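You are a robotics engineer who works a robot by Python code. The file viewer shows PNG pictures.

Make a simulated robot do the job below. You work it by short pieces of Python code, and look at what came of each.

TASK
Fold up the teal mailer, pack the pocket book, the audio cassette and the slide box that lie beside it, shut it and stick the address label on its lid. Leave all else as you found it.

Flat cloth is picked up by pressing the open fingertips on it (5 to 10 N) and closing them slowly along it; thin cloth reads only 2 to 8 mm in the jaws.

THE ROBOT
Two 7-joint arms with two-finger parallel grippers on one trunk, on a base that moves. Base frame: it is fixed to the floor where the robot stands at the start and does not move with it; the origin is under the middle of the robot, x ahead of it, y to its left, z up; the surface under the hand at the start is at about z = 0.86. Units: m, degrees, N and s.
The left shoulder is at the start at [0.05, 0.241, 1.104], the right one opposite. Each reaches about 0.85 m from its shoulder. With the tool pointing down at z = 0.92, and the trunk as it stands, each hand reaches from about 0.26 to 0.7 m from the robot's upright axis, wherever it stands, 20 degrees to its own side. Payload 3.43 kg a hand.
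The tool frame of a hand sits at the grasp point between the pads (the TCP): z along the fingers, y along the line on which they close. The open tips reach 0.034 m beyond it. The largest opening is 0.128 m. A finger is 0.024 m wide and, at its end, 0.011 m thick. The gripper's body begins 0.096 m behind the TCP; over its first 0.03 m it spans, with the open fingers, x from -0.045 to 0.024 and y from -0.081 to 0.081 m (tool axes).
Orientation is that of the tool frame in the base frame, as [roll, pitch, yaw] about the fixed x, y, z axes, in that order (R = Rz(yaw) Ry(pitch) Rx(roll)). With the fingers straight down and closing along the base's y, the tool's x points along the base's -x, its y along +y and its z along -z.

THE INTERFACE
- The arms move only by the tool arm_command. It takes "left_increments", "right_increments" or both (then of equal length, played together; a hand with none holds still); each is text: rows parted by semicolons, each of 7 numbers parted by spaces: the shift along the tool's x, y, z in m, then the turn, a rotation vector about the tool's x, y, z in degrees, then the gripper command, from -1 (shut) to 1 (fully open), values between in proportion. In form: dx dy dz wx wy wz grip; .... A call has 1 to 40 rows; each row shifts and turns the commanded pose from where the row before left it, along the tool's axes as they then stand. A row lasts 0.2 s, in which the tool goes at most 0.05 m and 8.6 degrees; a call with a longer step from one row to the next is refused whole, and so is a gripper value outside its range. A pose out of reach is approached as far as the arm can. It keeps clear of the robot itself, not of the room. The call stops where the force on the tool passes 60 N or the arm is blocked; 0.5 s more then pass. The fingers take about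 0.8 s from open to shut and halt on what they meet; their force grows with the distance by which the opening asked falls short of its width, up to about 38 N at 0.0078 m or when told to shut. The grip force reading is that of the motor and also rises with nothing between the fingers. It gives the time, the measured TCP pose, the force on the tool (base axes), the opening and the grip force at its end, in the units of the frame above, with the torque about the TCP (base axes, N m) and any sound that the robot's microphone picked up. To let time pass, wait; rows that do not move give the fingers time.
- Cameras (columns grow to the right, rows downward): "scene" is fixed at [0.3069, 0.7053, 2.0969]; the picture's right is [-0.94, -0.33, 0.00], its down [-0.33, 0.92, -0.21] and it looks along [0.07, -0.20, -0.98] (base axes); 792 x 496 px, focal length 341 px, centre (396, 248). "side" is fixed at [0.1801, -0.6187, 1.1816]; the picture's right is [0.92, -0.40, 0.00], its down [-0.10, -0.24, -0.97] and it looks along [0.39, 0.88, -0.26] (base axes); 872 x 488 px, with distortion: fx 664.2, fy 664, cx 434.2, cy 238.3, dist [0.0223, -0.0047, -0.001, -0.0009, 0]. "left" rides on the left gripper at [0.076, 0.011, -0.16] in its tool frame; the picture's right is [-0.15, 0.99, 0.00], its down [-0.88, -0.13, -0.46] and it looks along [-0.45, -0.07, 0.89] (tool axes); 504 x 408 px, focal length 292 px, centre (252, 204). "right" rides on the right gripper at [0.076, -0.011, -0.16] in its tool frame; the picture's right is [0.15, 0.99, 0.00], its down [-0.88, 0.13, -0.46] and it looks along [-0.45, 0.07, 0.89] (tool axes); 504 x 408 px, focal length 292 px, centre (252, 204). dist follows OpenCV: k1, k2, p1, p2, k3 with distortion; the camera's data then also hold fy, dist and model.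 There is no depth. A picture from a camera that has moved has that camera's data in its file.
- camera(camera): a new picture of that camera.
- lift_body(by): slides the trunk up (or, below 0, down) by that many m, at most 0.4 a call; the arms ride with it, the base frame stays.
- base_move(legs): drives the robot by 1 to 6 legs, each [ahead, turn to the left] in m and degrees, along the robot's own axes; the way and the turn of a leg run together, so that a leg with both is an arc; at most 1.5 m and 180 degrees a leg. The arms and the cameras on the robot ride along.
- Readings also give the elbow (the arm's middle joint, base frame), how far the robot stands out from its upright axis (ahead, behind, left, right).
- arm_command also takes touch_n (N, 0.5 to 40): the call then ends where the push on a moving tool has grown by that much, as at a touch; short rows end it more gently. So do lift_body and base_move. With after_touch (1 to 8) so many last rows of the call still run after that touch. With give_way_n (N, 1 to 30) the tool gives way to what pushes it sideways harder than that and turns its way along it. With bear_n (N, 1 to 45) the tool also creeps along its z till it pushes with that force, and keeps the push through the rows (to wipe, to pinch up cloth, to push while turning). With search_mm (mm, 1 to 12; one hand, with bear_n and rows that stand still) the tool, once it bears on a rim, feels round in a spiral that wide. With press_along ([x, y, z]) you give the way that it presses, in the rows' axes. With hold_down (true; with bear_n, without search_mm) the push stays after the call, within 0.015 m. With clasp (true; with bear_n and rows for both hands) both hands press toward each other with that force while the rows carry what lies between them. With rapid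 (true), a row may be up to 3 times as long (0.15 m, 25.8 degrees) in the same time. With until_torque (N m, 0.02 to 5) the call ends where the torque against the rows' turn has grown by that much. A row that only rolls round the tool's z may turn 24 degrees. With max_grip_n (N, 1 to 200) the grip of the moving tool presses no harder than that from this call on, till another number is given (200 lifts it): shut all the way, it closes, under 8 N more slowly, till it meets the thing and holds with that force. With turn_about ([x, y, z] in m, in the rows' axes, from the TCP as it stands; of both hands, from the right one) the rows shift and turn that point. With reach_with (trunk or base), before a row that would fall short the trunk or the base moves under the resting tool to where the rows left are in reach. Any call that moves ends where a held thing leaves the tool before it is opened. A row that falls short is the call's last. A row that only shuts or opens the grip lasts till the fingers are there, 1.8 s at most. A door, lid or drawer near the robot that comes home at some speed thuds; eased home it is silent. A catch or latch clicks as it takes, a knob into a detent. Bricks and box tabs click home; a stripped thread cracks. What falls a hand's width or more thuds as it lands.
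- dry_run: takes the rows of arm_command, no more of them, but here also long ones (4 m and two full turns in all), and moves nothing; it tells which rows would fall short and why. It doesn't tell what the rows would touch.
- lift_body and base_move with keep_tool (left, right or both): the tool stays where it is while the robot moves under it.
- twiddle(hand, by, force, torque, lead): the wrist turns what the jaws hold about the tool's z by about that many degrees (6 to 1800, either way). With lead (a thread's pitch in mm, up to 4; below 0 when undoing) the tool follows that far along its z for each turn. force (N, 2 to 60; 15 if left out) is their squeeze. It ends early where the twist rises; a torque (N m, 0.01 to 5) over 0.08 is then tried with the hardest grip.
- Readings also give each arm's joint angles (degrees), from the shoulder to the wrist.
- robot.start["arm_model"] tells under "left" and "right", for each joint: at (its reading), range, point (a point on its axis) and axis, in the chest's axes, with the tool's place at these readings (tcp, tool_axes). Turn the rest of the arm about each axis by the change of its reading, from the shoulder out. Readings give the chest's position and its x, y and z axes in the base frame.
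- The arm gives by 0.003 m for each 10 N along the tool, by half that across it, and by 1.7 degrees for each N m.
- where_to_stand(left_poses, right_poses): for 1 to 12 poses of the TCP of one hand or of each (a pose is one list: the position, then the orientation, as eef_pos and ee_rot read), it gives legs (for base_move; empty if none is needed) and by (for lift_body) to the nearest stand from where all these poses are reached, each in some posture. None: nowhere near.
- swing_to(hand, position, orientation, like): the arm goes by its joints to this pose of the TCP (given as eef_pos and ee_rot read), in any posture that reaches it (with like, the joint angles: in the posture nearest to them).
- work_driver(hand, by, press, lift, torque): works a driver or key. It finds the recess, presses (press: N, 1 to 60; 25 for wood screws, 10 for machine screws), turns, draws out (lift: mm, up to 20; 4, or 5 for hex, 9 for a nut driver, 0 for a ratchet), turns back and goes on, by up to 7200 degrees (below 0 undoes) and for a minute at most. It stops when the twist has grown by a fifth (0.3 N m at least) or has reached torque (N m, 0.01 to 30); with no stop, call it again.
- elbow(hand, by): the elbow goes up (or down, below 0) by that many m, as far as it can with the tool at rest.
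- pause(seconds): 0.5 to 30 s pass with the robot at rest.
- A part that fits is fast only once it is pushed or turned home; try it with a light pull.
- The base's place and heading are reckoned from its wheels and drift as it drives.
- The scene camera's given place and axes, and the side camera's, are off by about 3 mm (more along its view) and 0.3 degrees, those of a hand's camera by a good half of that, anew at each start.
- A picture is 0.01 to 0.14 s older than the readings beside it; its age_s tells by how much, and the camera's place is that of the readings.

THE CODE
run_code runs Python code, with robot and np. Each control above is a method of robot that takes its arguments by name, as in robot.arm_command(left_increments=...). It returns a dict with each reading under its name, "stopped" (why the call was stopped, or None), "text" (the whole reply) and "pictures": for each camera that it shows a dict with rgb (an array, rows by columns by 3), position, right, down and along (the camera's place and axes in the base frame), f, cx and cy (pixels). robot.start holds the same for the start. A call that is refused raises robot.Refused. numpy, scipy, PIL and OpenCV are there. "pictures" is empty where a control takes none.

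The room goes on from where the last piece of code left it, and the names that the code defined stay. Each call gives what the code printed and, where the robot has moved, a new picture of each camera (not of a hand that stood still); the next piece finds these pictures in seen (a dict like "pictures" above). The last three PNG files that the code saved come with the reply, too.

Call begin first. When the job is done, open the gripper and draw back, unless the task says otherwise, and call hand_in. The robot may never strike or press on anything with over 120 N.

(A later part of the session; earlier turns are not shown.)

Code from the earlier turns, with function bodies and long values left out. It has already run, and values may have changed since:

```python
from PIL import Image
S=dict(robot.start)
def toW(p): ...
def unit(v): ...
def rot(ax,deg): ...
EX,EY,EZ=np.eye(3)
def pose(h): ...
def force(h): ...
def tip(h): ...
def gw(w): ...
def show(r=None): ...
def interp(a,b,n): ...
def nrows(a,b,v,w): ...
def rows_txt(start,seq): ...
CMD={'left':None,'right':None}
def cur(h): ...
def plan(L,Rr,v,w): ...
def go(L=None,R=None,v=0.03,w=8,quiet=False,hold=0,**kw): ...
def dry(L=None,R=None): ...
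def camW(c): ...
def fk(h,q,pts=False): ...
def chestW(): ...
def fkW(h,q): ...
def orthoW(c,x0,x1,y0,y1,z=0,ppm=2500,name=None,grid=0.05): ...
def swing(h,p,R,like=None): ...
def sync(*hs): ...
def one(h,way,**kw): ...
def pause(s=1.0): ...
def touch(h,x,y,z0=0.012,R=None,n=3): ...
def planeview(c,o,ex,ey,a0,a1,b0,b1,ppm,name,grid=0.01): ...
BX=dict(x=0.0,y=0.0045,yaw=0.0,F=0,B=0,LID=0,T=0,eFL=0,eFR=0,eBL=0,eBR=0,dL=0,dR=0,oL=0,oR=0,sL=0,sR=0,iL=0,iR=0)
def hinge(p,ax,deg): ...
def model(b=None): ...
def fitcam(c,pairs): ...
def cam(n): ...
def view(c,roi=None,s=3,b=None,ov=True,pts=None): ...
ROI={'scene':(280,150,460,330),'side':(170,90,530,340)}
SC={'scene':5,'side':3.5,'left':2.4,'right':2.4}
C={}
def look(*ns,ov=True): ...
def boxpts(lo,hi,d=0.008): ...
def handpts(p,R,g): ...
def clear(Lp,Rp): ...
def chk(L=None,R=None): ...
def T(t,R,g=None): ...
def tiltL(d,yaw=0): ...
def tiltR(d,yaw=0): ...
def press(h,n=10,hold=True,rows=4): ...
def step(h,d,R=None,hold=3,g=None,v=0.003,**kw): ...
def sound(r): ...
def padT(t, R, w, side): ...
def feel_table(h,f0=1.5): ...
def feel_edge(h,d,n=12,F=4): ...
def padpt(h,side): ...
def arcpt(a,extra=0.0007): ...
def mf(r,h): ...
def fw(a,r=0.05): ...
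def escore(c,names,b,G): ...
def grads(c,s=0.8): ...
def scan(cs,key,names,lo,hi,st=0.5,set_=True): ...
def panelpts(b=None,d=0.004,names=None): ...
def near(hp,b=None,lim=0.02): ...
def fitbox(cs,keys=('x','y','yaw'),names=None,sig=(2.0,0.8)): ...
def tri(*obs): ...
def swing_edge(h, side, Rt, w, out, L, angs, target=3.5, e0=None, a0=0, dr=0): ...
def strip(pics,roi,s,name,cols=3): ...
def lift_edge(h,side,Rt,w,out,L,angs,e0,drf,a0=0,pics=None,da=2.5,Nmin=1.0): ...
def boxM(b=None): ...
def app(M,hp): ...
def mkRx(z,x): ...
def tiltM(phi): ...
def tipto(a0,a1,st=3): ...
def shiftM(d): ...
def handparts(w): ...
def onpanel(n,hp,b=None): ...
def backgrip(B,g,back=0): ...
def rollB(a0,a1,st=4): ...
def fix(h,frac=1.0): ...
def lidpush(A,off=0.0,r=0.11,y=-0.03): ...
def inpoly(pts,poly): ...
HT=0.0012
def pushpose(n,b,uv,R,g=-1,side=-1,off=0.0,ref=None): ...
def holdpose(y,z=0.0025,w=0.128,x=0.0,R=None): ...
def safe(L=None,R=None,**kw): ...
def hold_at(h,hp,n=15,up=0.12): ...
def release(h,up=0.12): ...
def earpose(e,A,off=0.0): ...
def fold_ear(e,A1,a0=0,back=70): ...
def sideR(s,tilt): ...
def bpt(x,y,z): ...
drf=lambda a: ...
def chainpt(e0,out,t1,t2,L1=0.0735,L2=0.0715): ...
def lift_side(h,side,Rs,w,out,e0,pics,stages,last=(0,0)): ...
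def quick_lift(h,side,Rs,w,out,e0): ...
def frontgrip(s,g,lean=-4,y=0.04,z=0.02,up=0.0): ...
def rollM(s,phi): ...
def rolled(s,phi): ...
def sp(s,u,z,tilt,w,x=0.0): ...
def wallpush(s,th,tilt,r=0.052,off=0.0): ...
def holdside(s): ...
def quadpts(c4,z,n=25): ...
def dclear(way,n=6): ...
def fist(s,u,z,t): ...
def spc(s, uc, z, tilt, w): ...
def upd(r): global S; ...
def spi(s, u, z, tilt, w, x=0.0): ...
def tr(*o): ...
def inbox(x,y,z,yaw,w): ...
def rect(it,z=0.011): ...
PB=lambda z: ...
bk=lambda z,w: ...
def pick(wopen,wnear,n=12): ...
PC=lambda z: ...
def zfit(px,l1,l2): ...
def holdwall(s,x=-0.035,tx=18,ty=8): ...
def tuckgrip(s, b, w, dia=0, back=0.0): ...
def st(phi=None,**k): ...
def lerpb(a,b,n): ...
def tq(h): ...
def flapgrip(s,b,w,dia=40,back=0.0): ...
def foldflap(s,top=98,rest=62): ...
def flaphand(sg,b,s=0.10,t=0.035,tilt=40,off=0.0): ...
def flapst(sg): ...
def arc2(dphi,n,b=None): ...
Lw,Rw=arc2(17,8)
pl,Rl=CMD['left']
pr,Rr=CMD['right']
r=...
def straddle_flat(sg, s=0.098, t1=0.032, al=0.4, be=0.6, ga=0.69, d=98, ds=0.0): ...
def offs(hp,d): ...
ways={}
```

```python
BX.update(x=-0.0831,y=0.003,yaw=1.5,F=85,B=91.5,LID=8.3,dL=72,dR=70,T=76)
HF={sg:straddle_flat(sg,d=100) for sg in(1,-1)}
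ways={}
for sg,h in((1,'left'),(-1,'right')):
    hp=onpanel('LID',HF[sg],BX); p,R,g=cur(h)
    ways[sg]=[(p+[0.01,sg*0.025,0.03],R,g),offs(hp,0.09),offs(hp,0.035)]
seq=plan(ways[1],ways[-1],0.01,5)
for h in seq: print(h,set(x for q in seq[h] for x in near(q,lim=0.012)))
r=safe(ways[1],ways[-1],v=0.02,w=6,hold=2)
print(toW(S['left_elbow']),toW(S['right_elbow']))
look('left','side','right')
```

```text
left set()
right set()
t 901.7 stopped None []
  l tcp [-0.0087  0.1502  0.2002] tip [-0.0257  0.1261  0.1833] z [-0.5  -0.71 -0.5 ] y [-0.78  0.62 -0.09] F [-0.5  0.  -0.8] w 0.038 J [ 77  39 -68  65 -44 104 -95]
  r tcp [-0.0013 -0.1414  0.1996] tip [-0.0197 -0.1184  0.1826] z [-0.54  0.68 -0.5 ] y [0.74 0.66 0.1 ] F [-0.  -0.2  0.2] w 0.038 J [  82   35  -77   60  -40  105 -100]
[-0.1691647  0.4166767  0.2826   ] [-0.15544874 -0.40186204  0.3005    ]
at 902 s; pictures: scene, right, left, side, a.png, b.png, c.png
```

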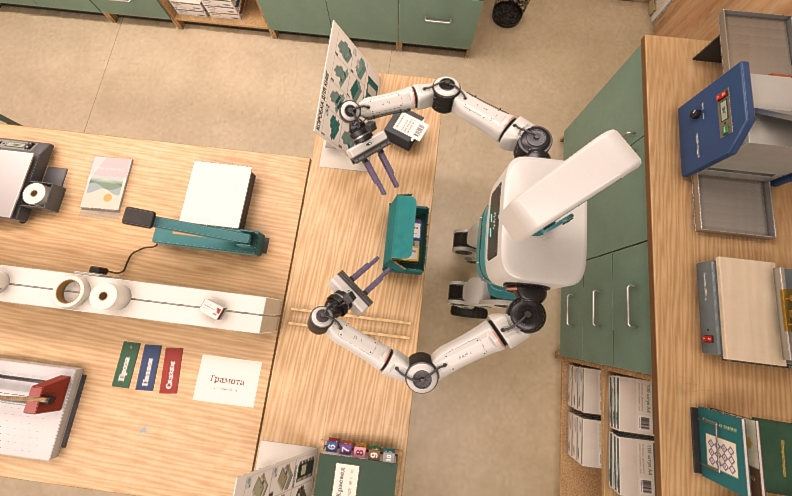

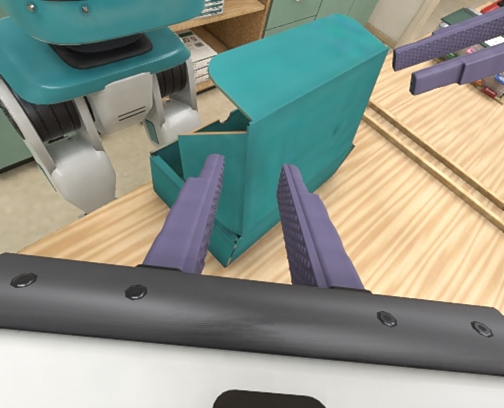

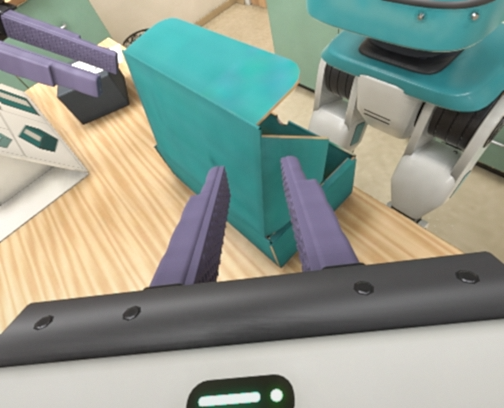

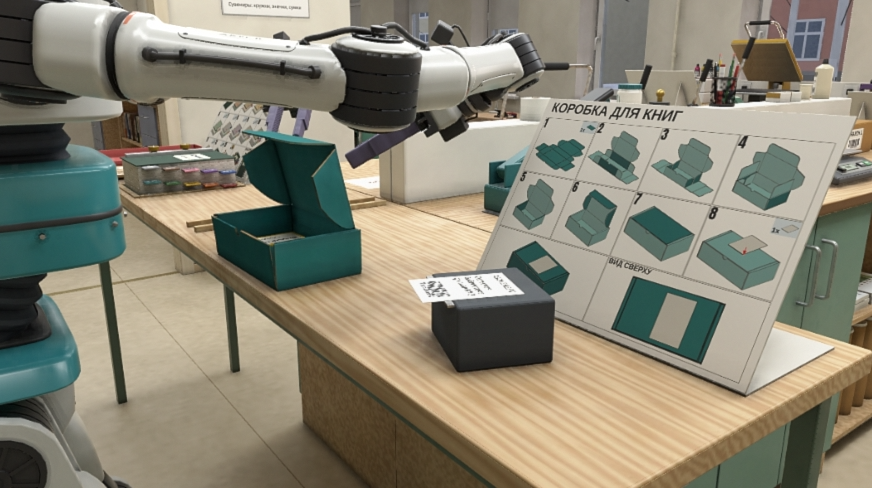

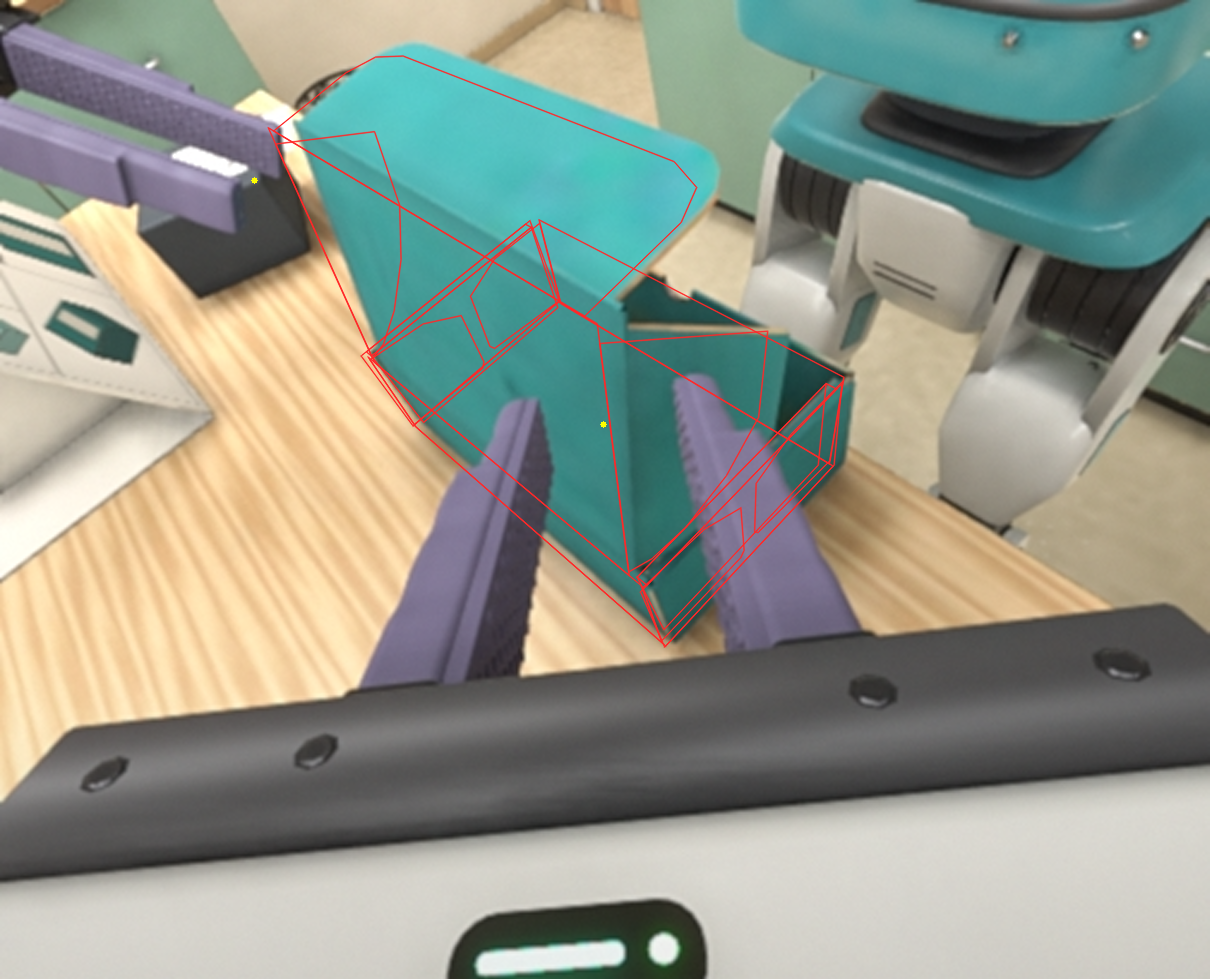

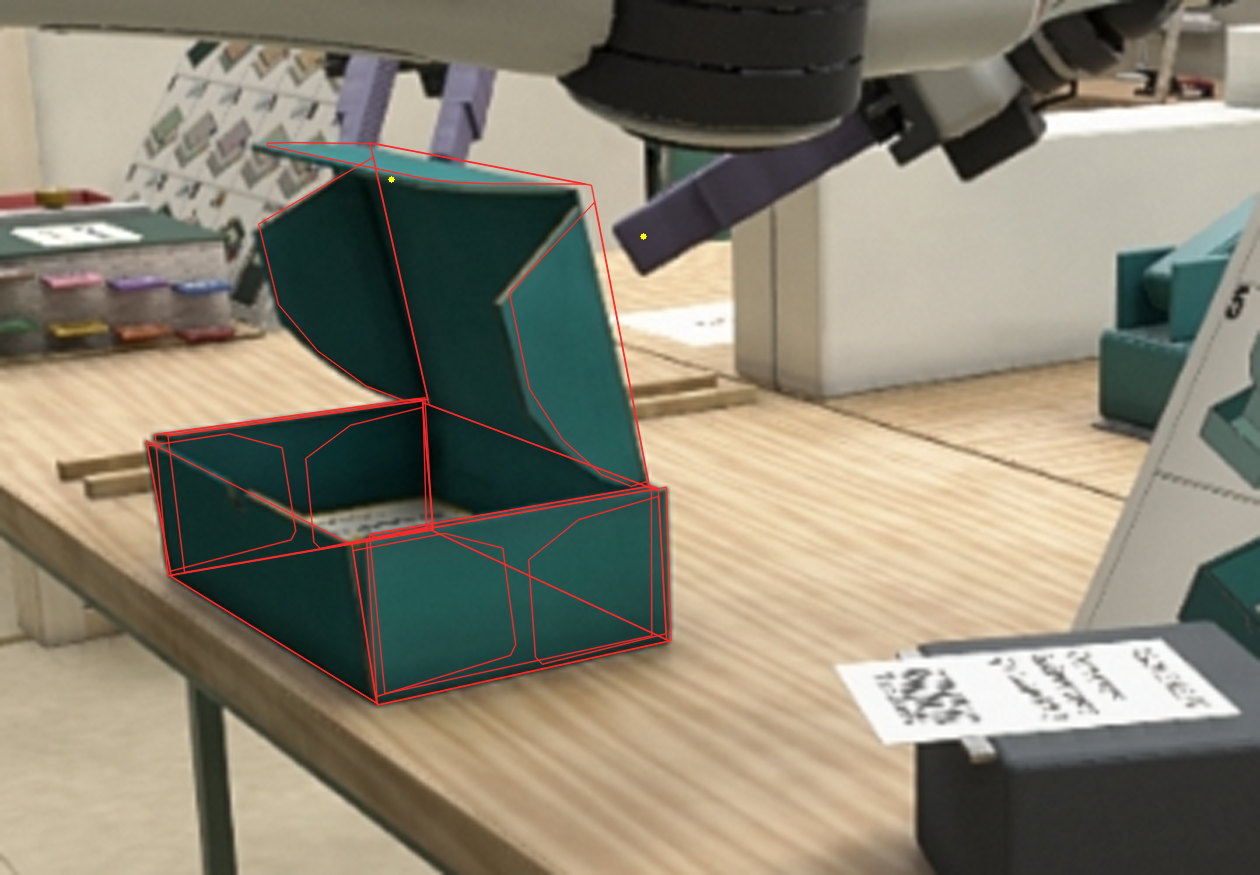

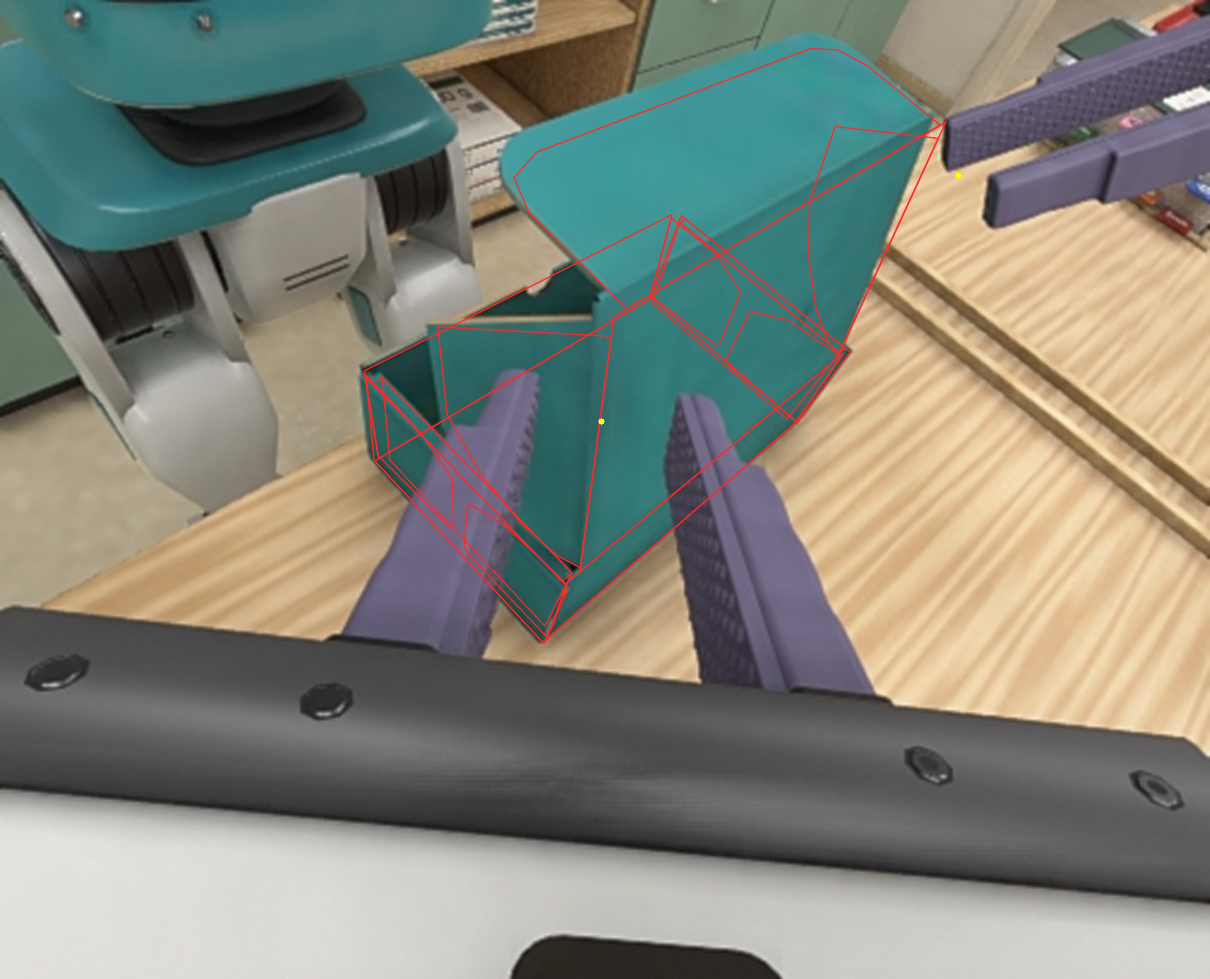

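```python
C['scene']=seen['scene']
BX.update(LID=11,T=74)
fitbox([C['scene'],C['side'],C['left'],C['right']],('LID','dL','dR','T'),names=['LID','T','dL','dR'],sig=(2,0.8))
ph=180-BX['B']-BX['LID']; print('phi',ph)
fix('left',0.8); fix('right',0.8)
r=upd(robot.pause(seconds=1.0)); FZ={h:mf(r,h) for h in('left','right')}; print(FZ)
def strad(ph): return [onpanel('LID',HF[1],st(ph))],[onpanel('LID',HF[-1],st(ph))]
l,rr=strad(ph)
r=go([offs(l[0],0.02),l[0]],[offs(rr[0],0.02),rr[0]],v=0.004,hold=4,quiet=True)
print('in',mf(r,'left')-FZ['left'],mf(r,'right')-FZ['right'])
for p in (72,68,64):
    l,rr=strad(p); r=go(l,rr,v=0.004,w=2,hold=4,quiet=True)
    print(p,r['stopped'],(mf(r,'left')-FZ['left']).round(1),(mf(r,'right')-FZ['right']).round(1))
BX.update(st(64,dL=100,dR=100))
look('left','side','right')
```

```text
{'LID': 11.6681, 'dL': 78.8215, 'dR': 70.0622, 'T': 69.5177}
phi 76.8319
fix left [0.0015 0.001  0.0011]
fix right [ 0.0013 -0.0019  0.0006]
{'left': array([ 0.2,  0.3, -0. ]), 'right': array([ 0.1, -0.3, -0.2])}
in [0.1 2.9 0.2] [ 0.  -2.4  0.4]
72 None [-0.3  1.7 -0.3] [ 0.6 -1.3  0.1]
68 None [0.2 1.6 0. ] [-0.1 -1.1  0.3]
64 None [0.5 1.1 0.7] [-0.2 -1.7  0.4]
at 910 s; pictures: scene, right, left, side, a.png, b.png, c.png
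```

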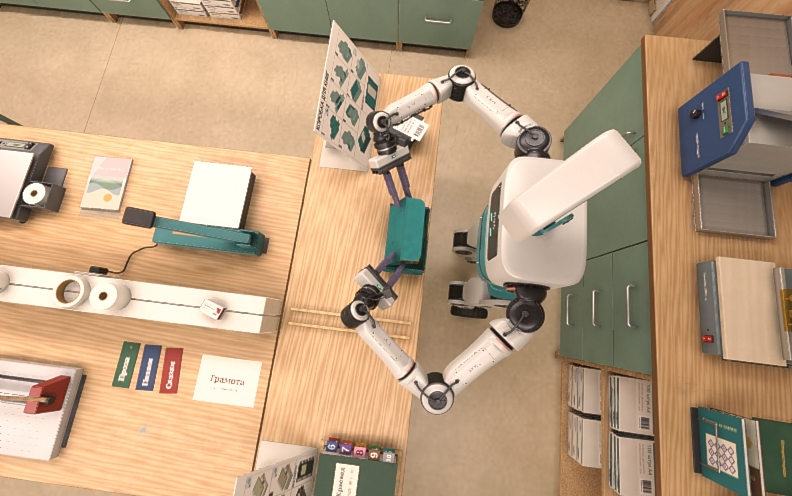

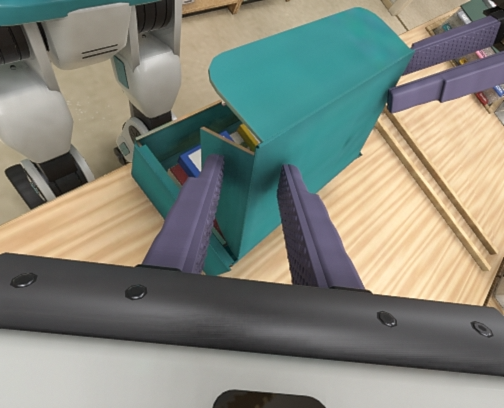

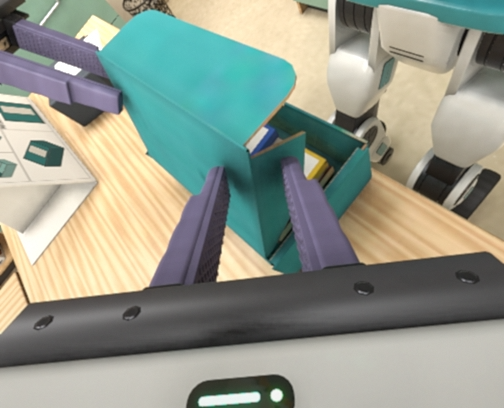

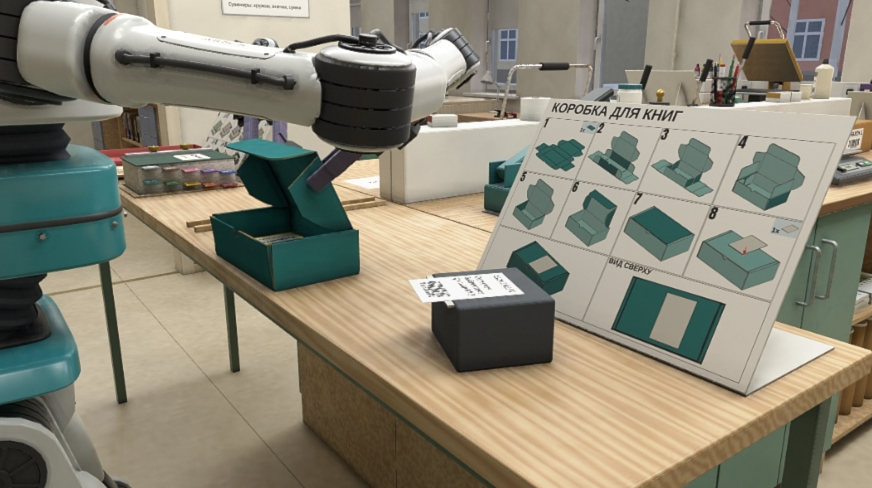

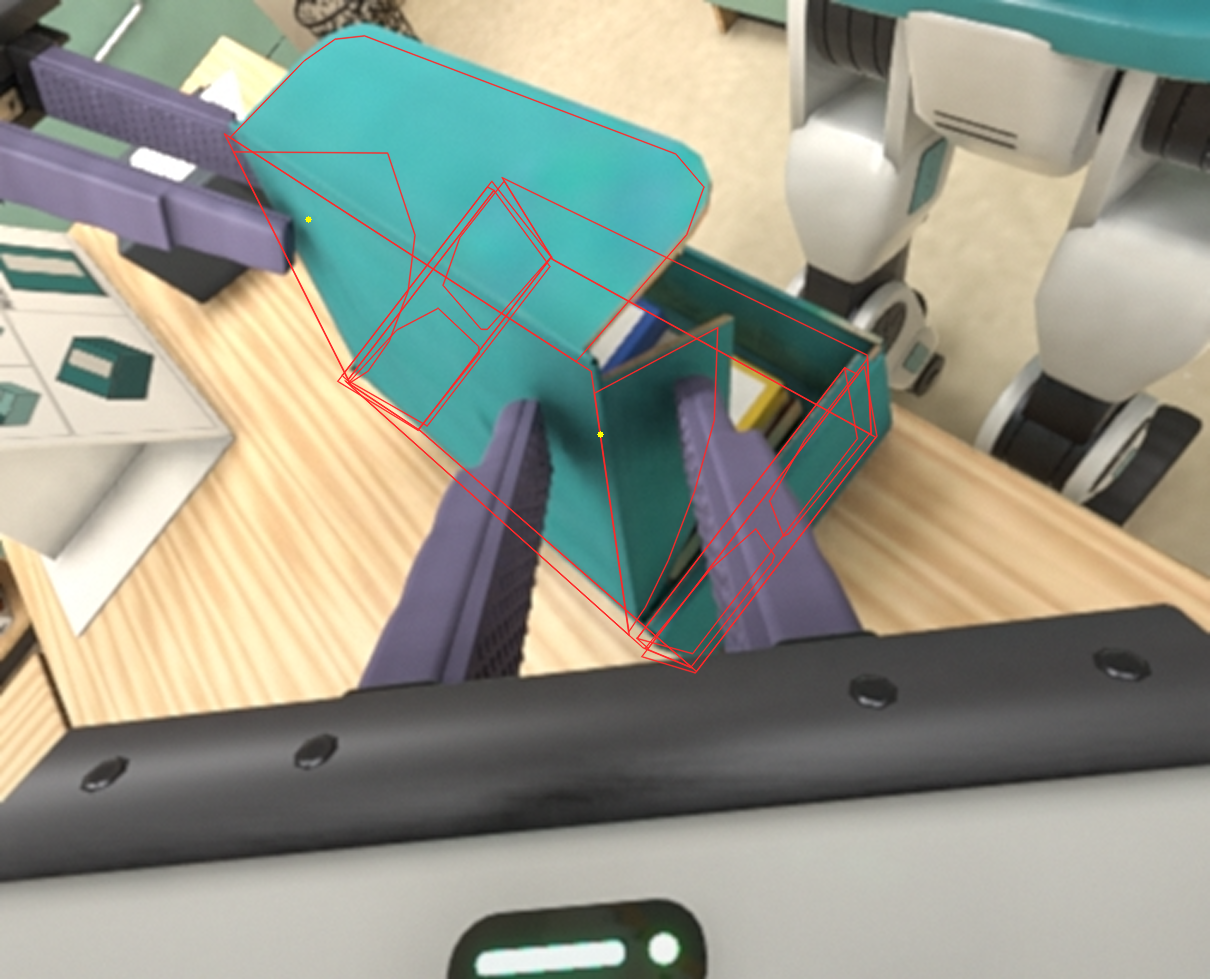

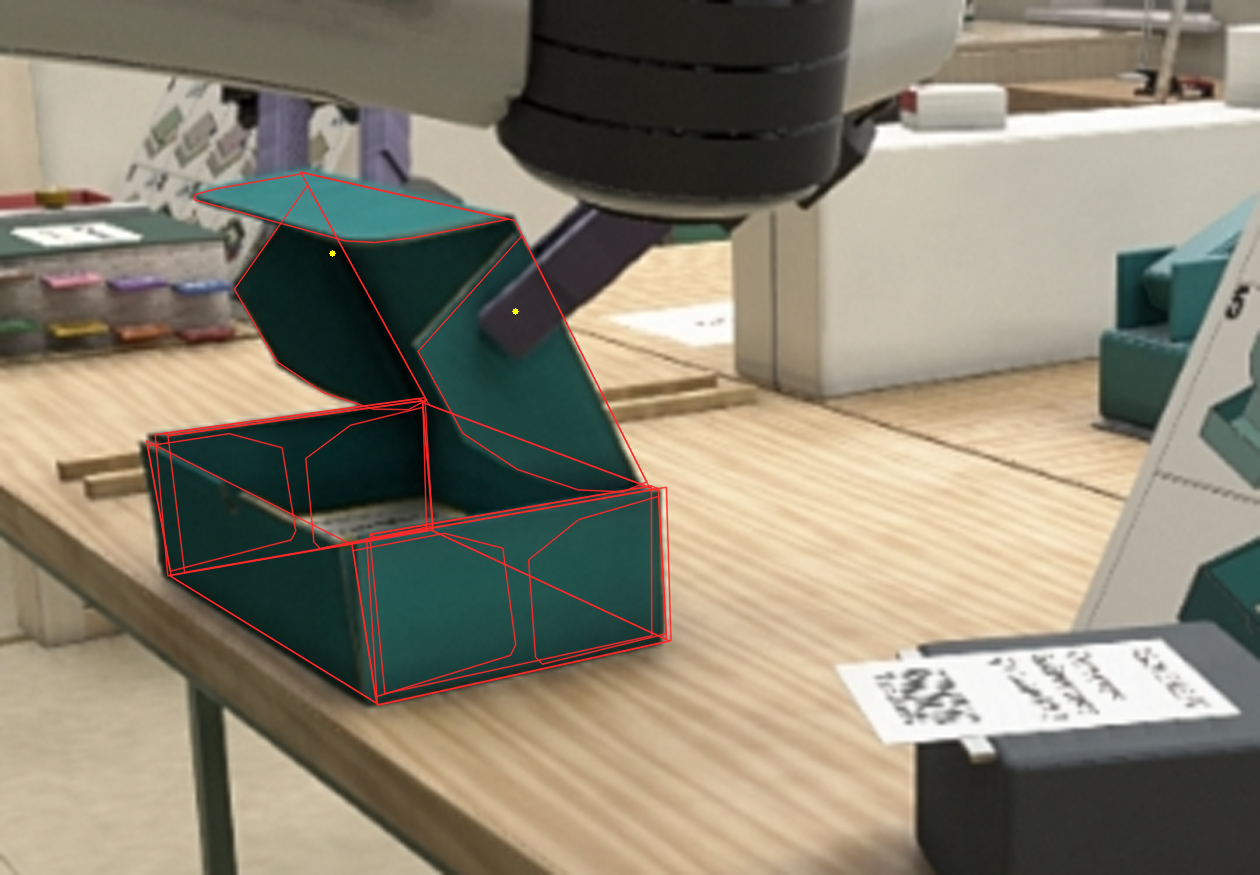

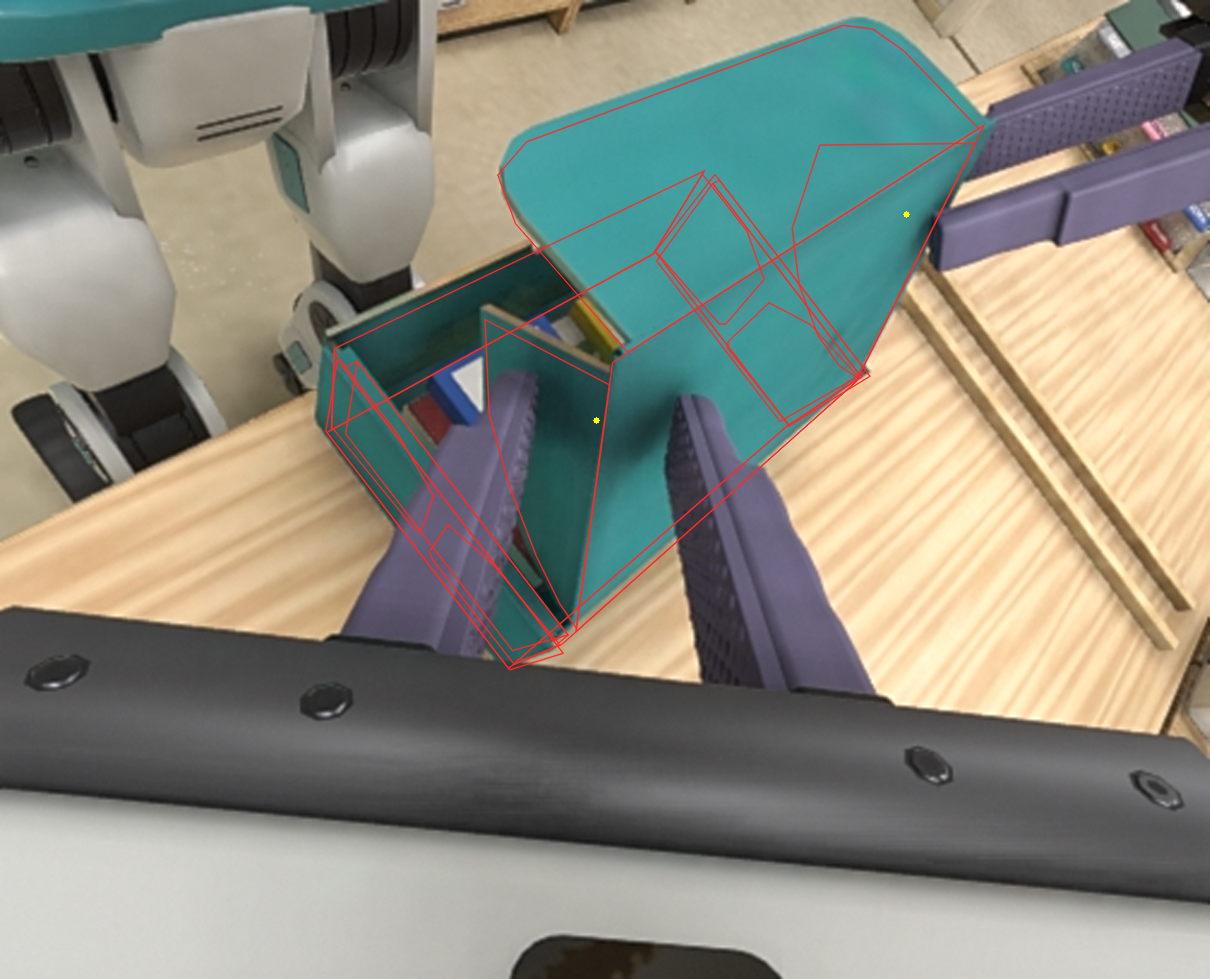

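```python
for p in (60,56,52,48,44):
    l,rr=strad(p); r=go(l,rr,v=0.004,w=2,hold=4,quiet=True)
    fl,fr=(mf(r,'left')-FZ['left']).round(1),(mf(r,'right')-FZ['right']).round(1)
    print(p,r['stopped'],fl,fr)
    BX.update(st(p))
    if max(np.linalg.norm(fl),np.linalg.norm(fr))>4.5: break
look('left','side','right')
```

```text
60 None [0.3 0.9 0.6] [ 0.6 -1.   0.2]
56 None [0.8 0.5 1.2] [-0.1 -1.4  0.8]
52 None [-0.4  1.6  0.9] [ 0.6 -0.8  1.1]
48 None [0.4 1.  0.6] [ 0.3 -1.6  0.2]
44 None [1.2 0.3 1.4] [-0.5 -1.3  0.1]
at 917 s; pictures: scene, right, left, side, a.png, b.png, c.png
```

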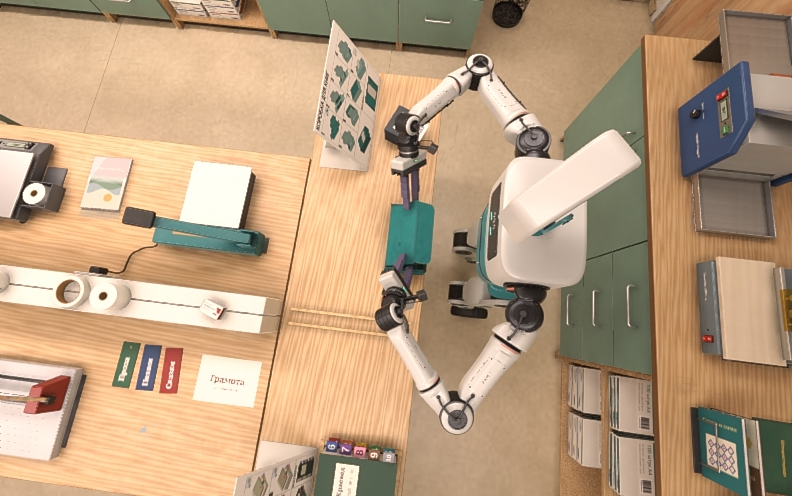

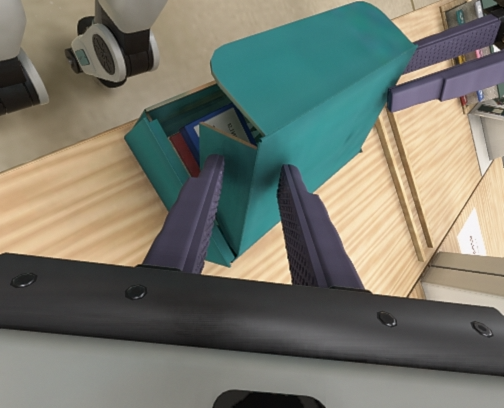

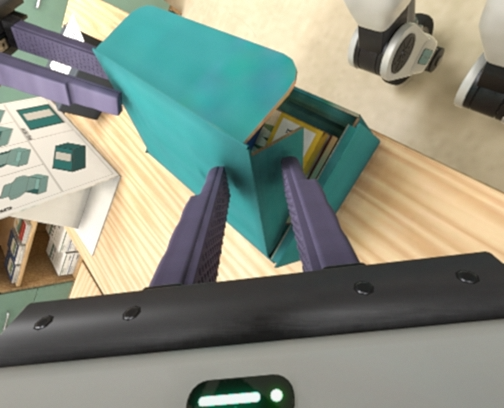

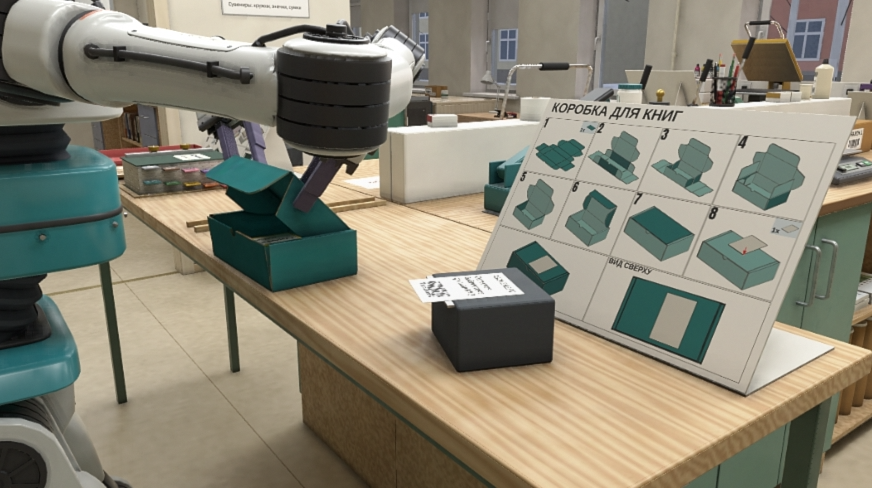

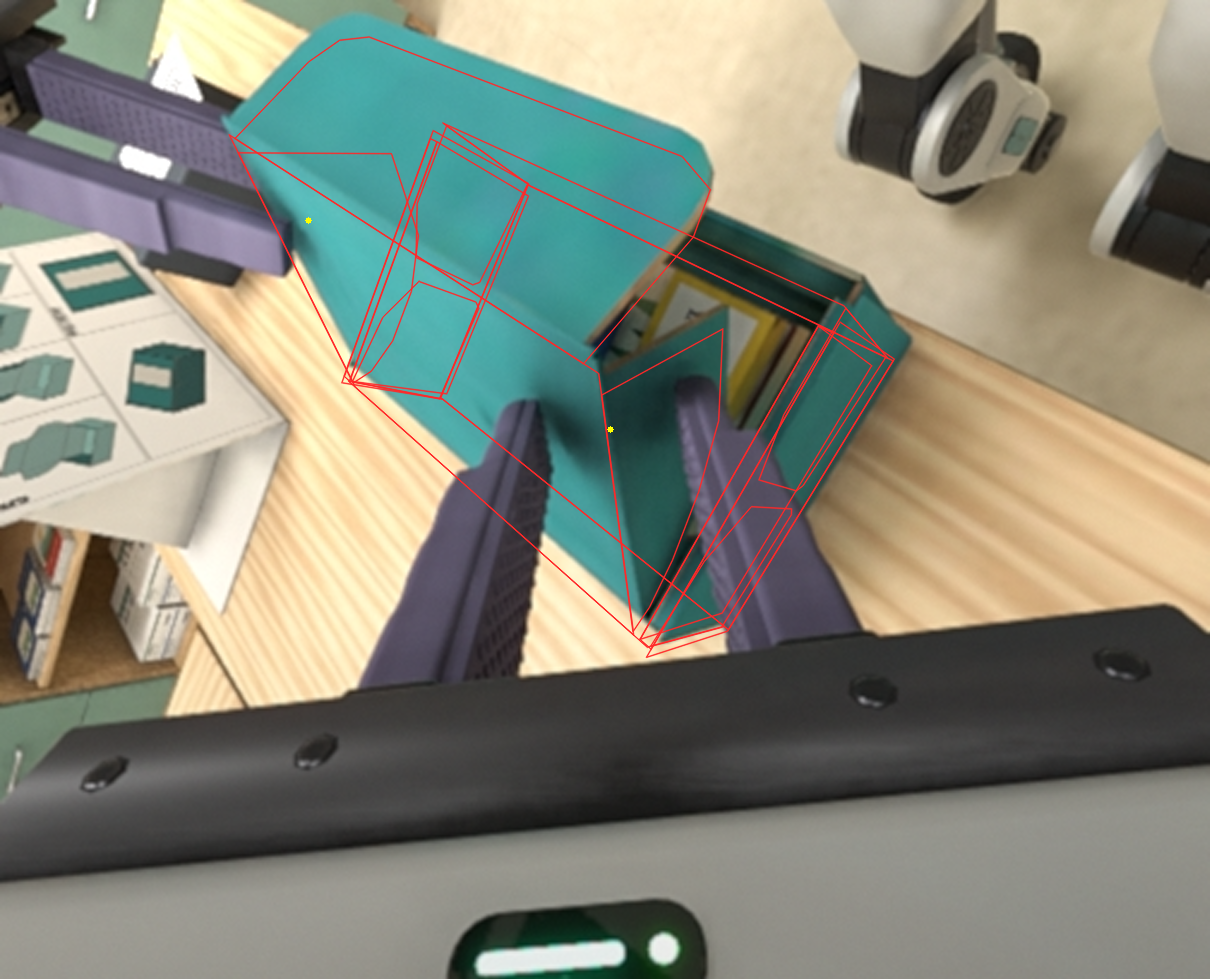

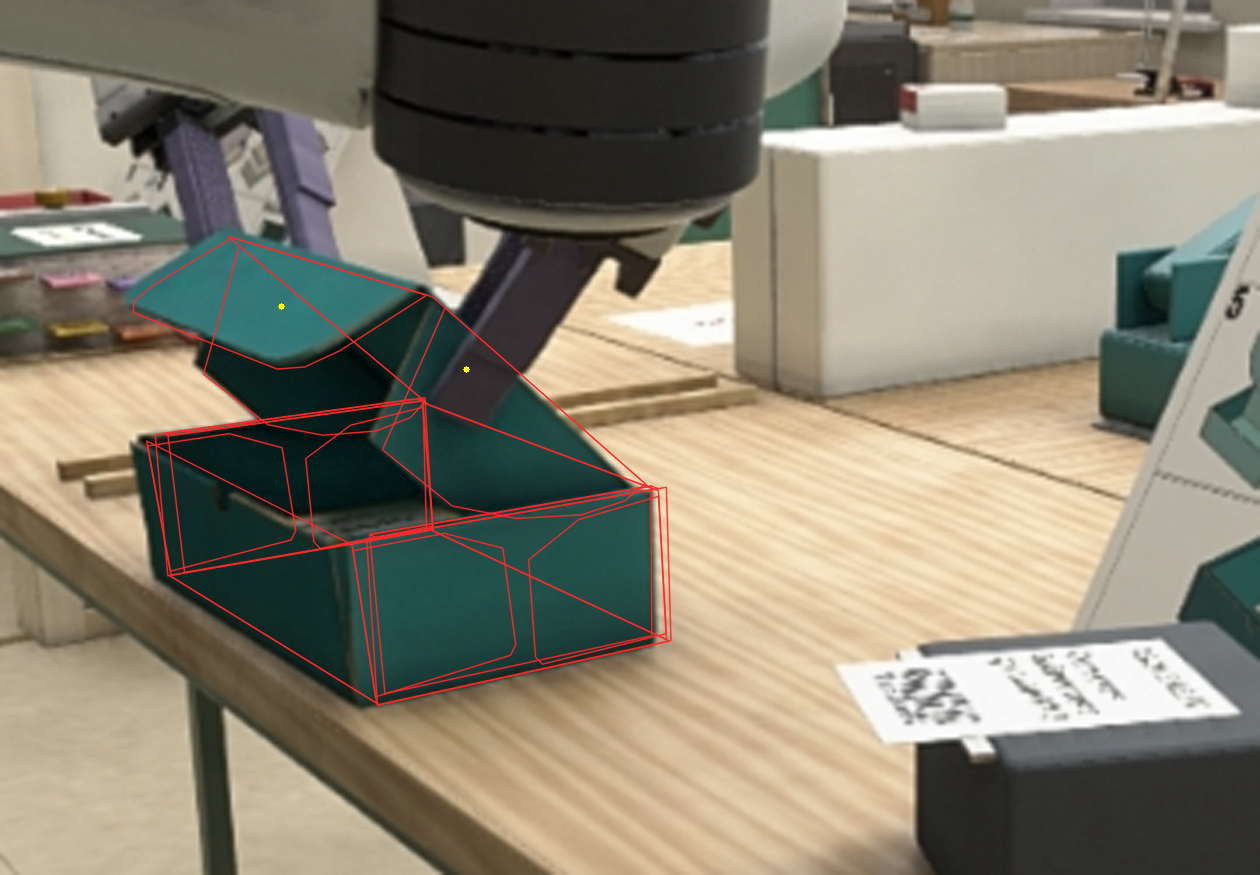

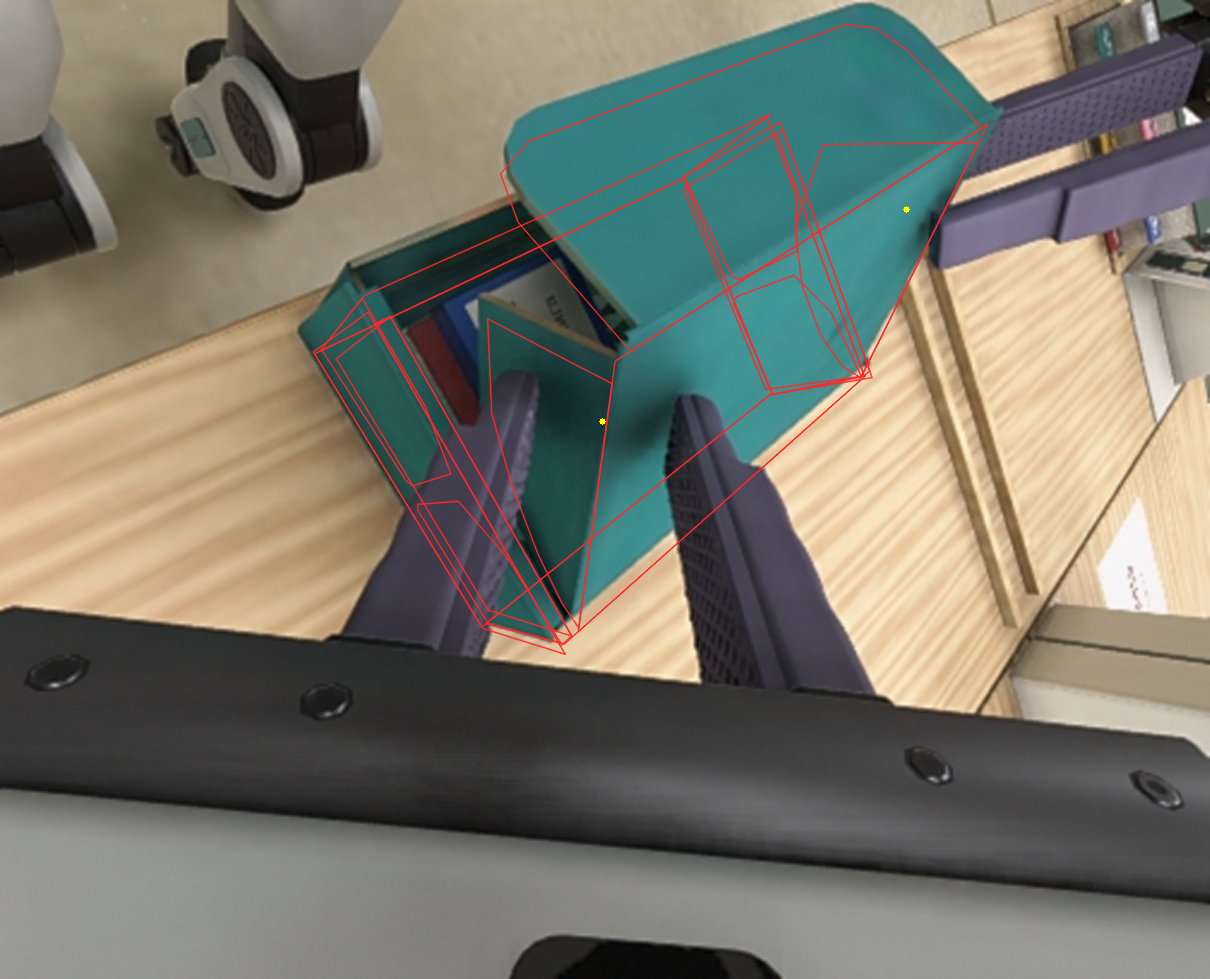

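```python
C['scene']=seen['scene']
BX.update(x=-0.091,LID=180-BX['B']-48,T=72)
fitbox([C['scene'],C['side'],C['left'],C['right']],('x','y','yaw','LID'),names=['base','F','oL','oR','LID','T'],sig=(2,0.8))
ph=180-BX['B']-BX['LID']; print('phi',ph)
def arcrigid(dphi,n,b=None,hs=('left','right')):
    b=b or BX; model(b); M=model.M['B']; c=(M@[0.138,0,0.001,1])[:3]; ax=rot(EZ,b['yaw'])@EY
    out=[]
    for h in hs:
        p,R,g=cur(h)
        out.append([(c+rot(ax,-a)@(p-c),rot(ax,-a)@R,g) for a in np.linspace(0,dphi,n+1)[1:]])
    return out
Lw,Rw=arcrigid(ph-35,4)
b=st(35); print(near(Lw[-1],b),near(Rw[-1],b))
r=go(Lw,Rw,v=0.004,w=2,hold=4,quiet=True)
print(r['stopped'],(mf(r,'left')-FZ['left']).round(1),(mf(r,'right')-FZ['right']).round(1))
BX.update(b)
look('left','side','right')
```

```text
{'x': -0.0922, 'y': 0.0021, 'yaw': 1.6935, 'LID': 41.6005}
phi 46.8995
['f-LID 3', 'f-dL 2'] ['f-LID 3', 'f-dR 1']
None [0.9 0.6 1. ] [ 0.8 -1.7  0.7]
at 919 s; pictures: scene, right, left, side, a.png, b.png, c.png
```

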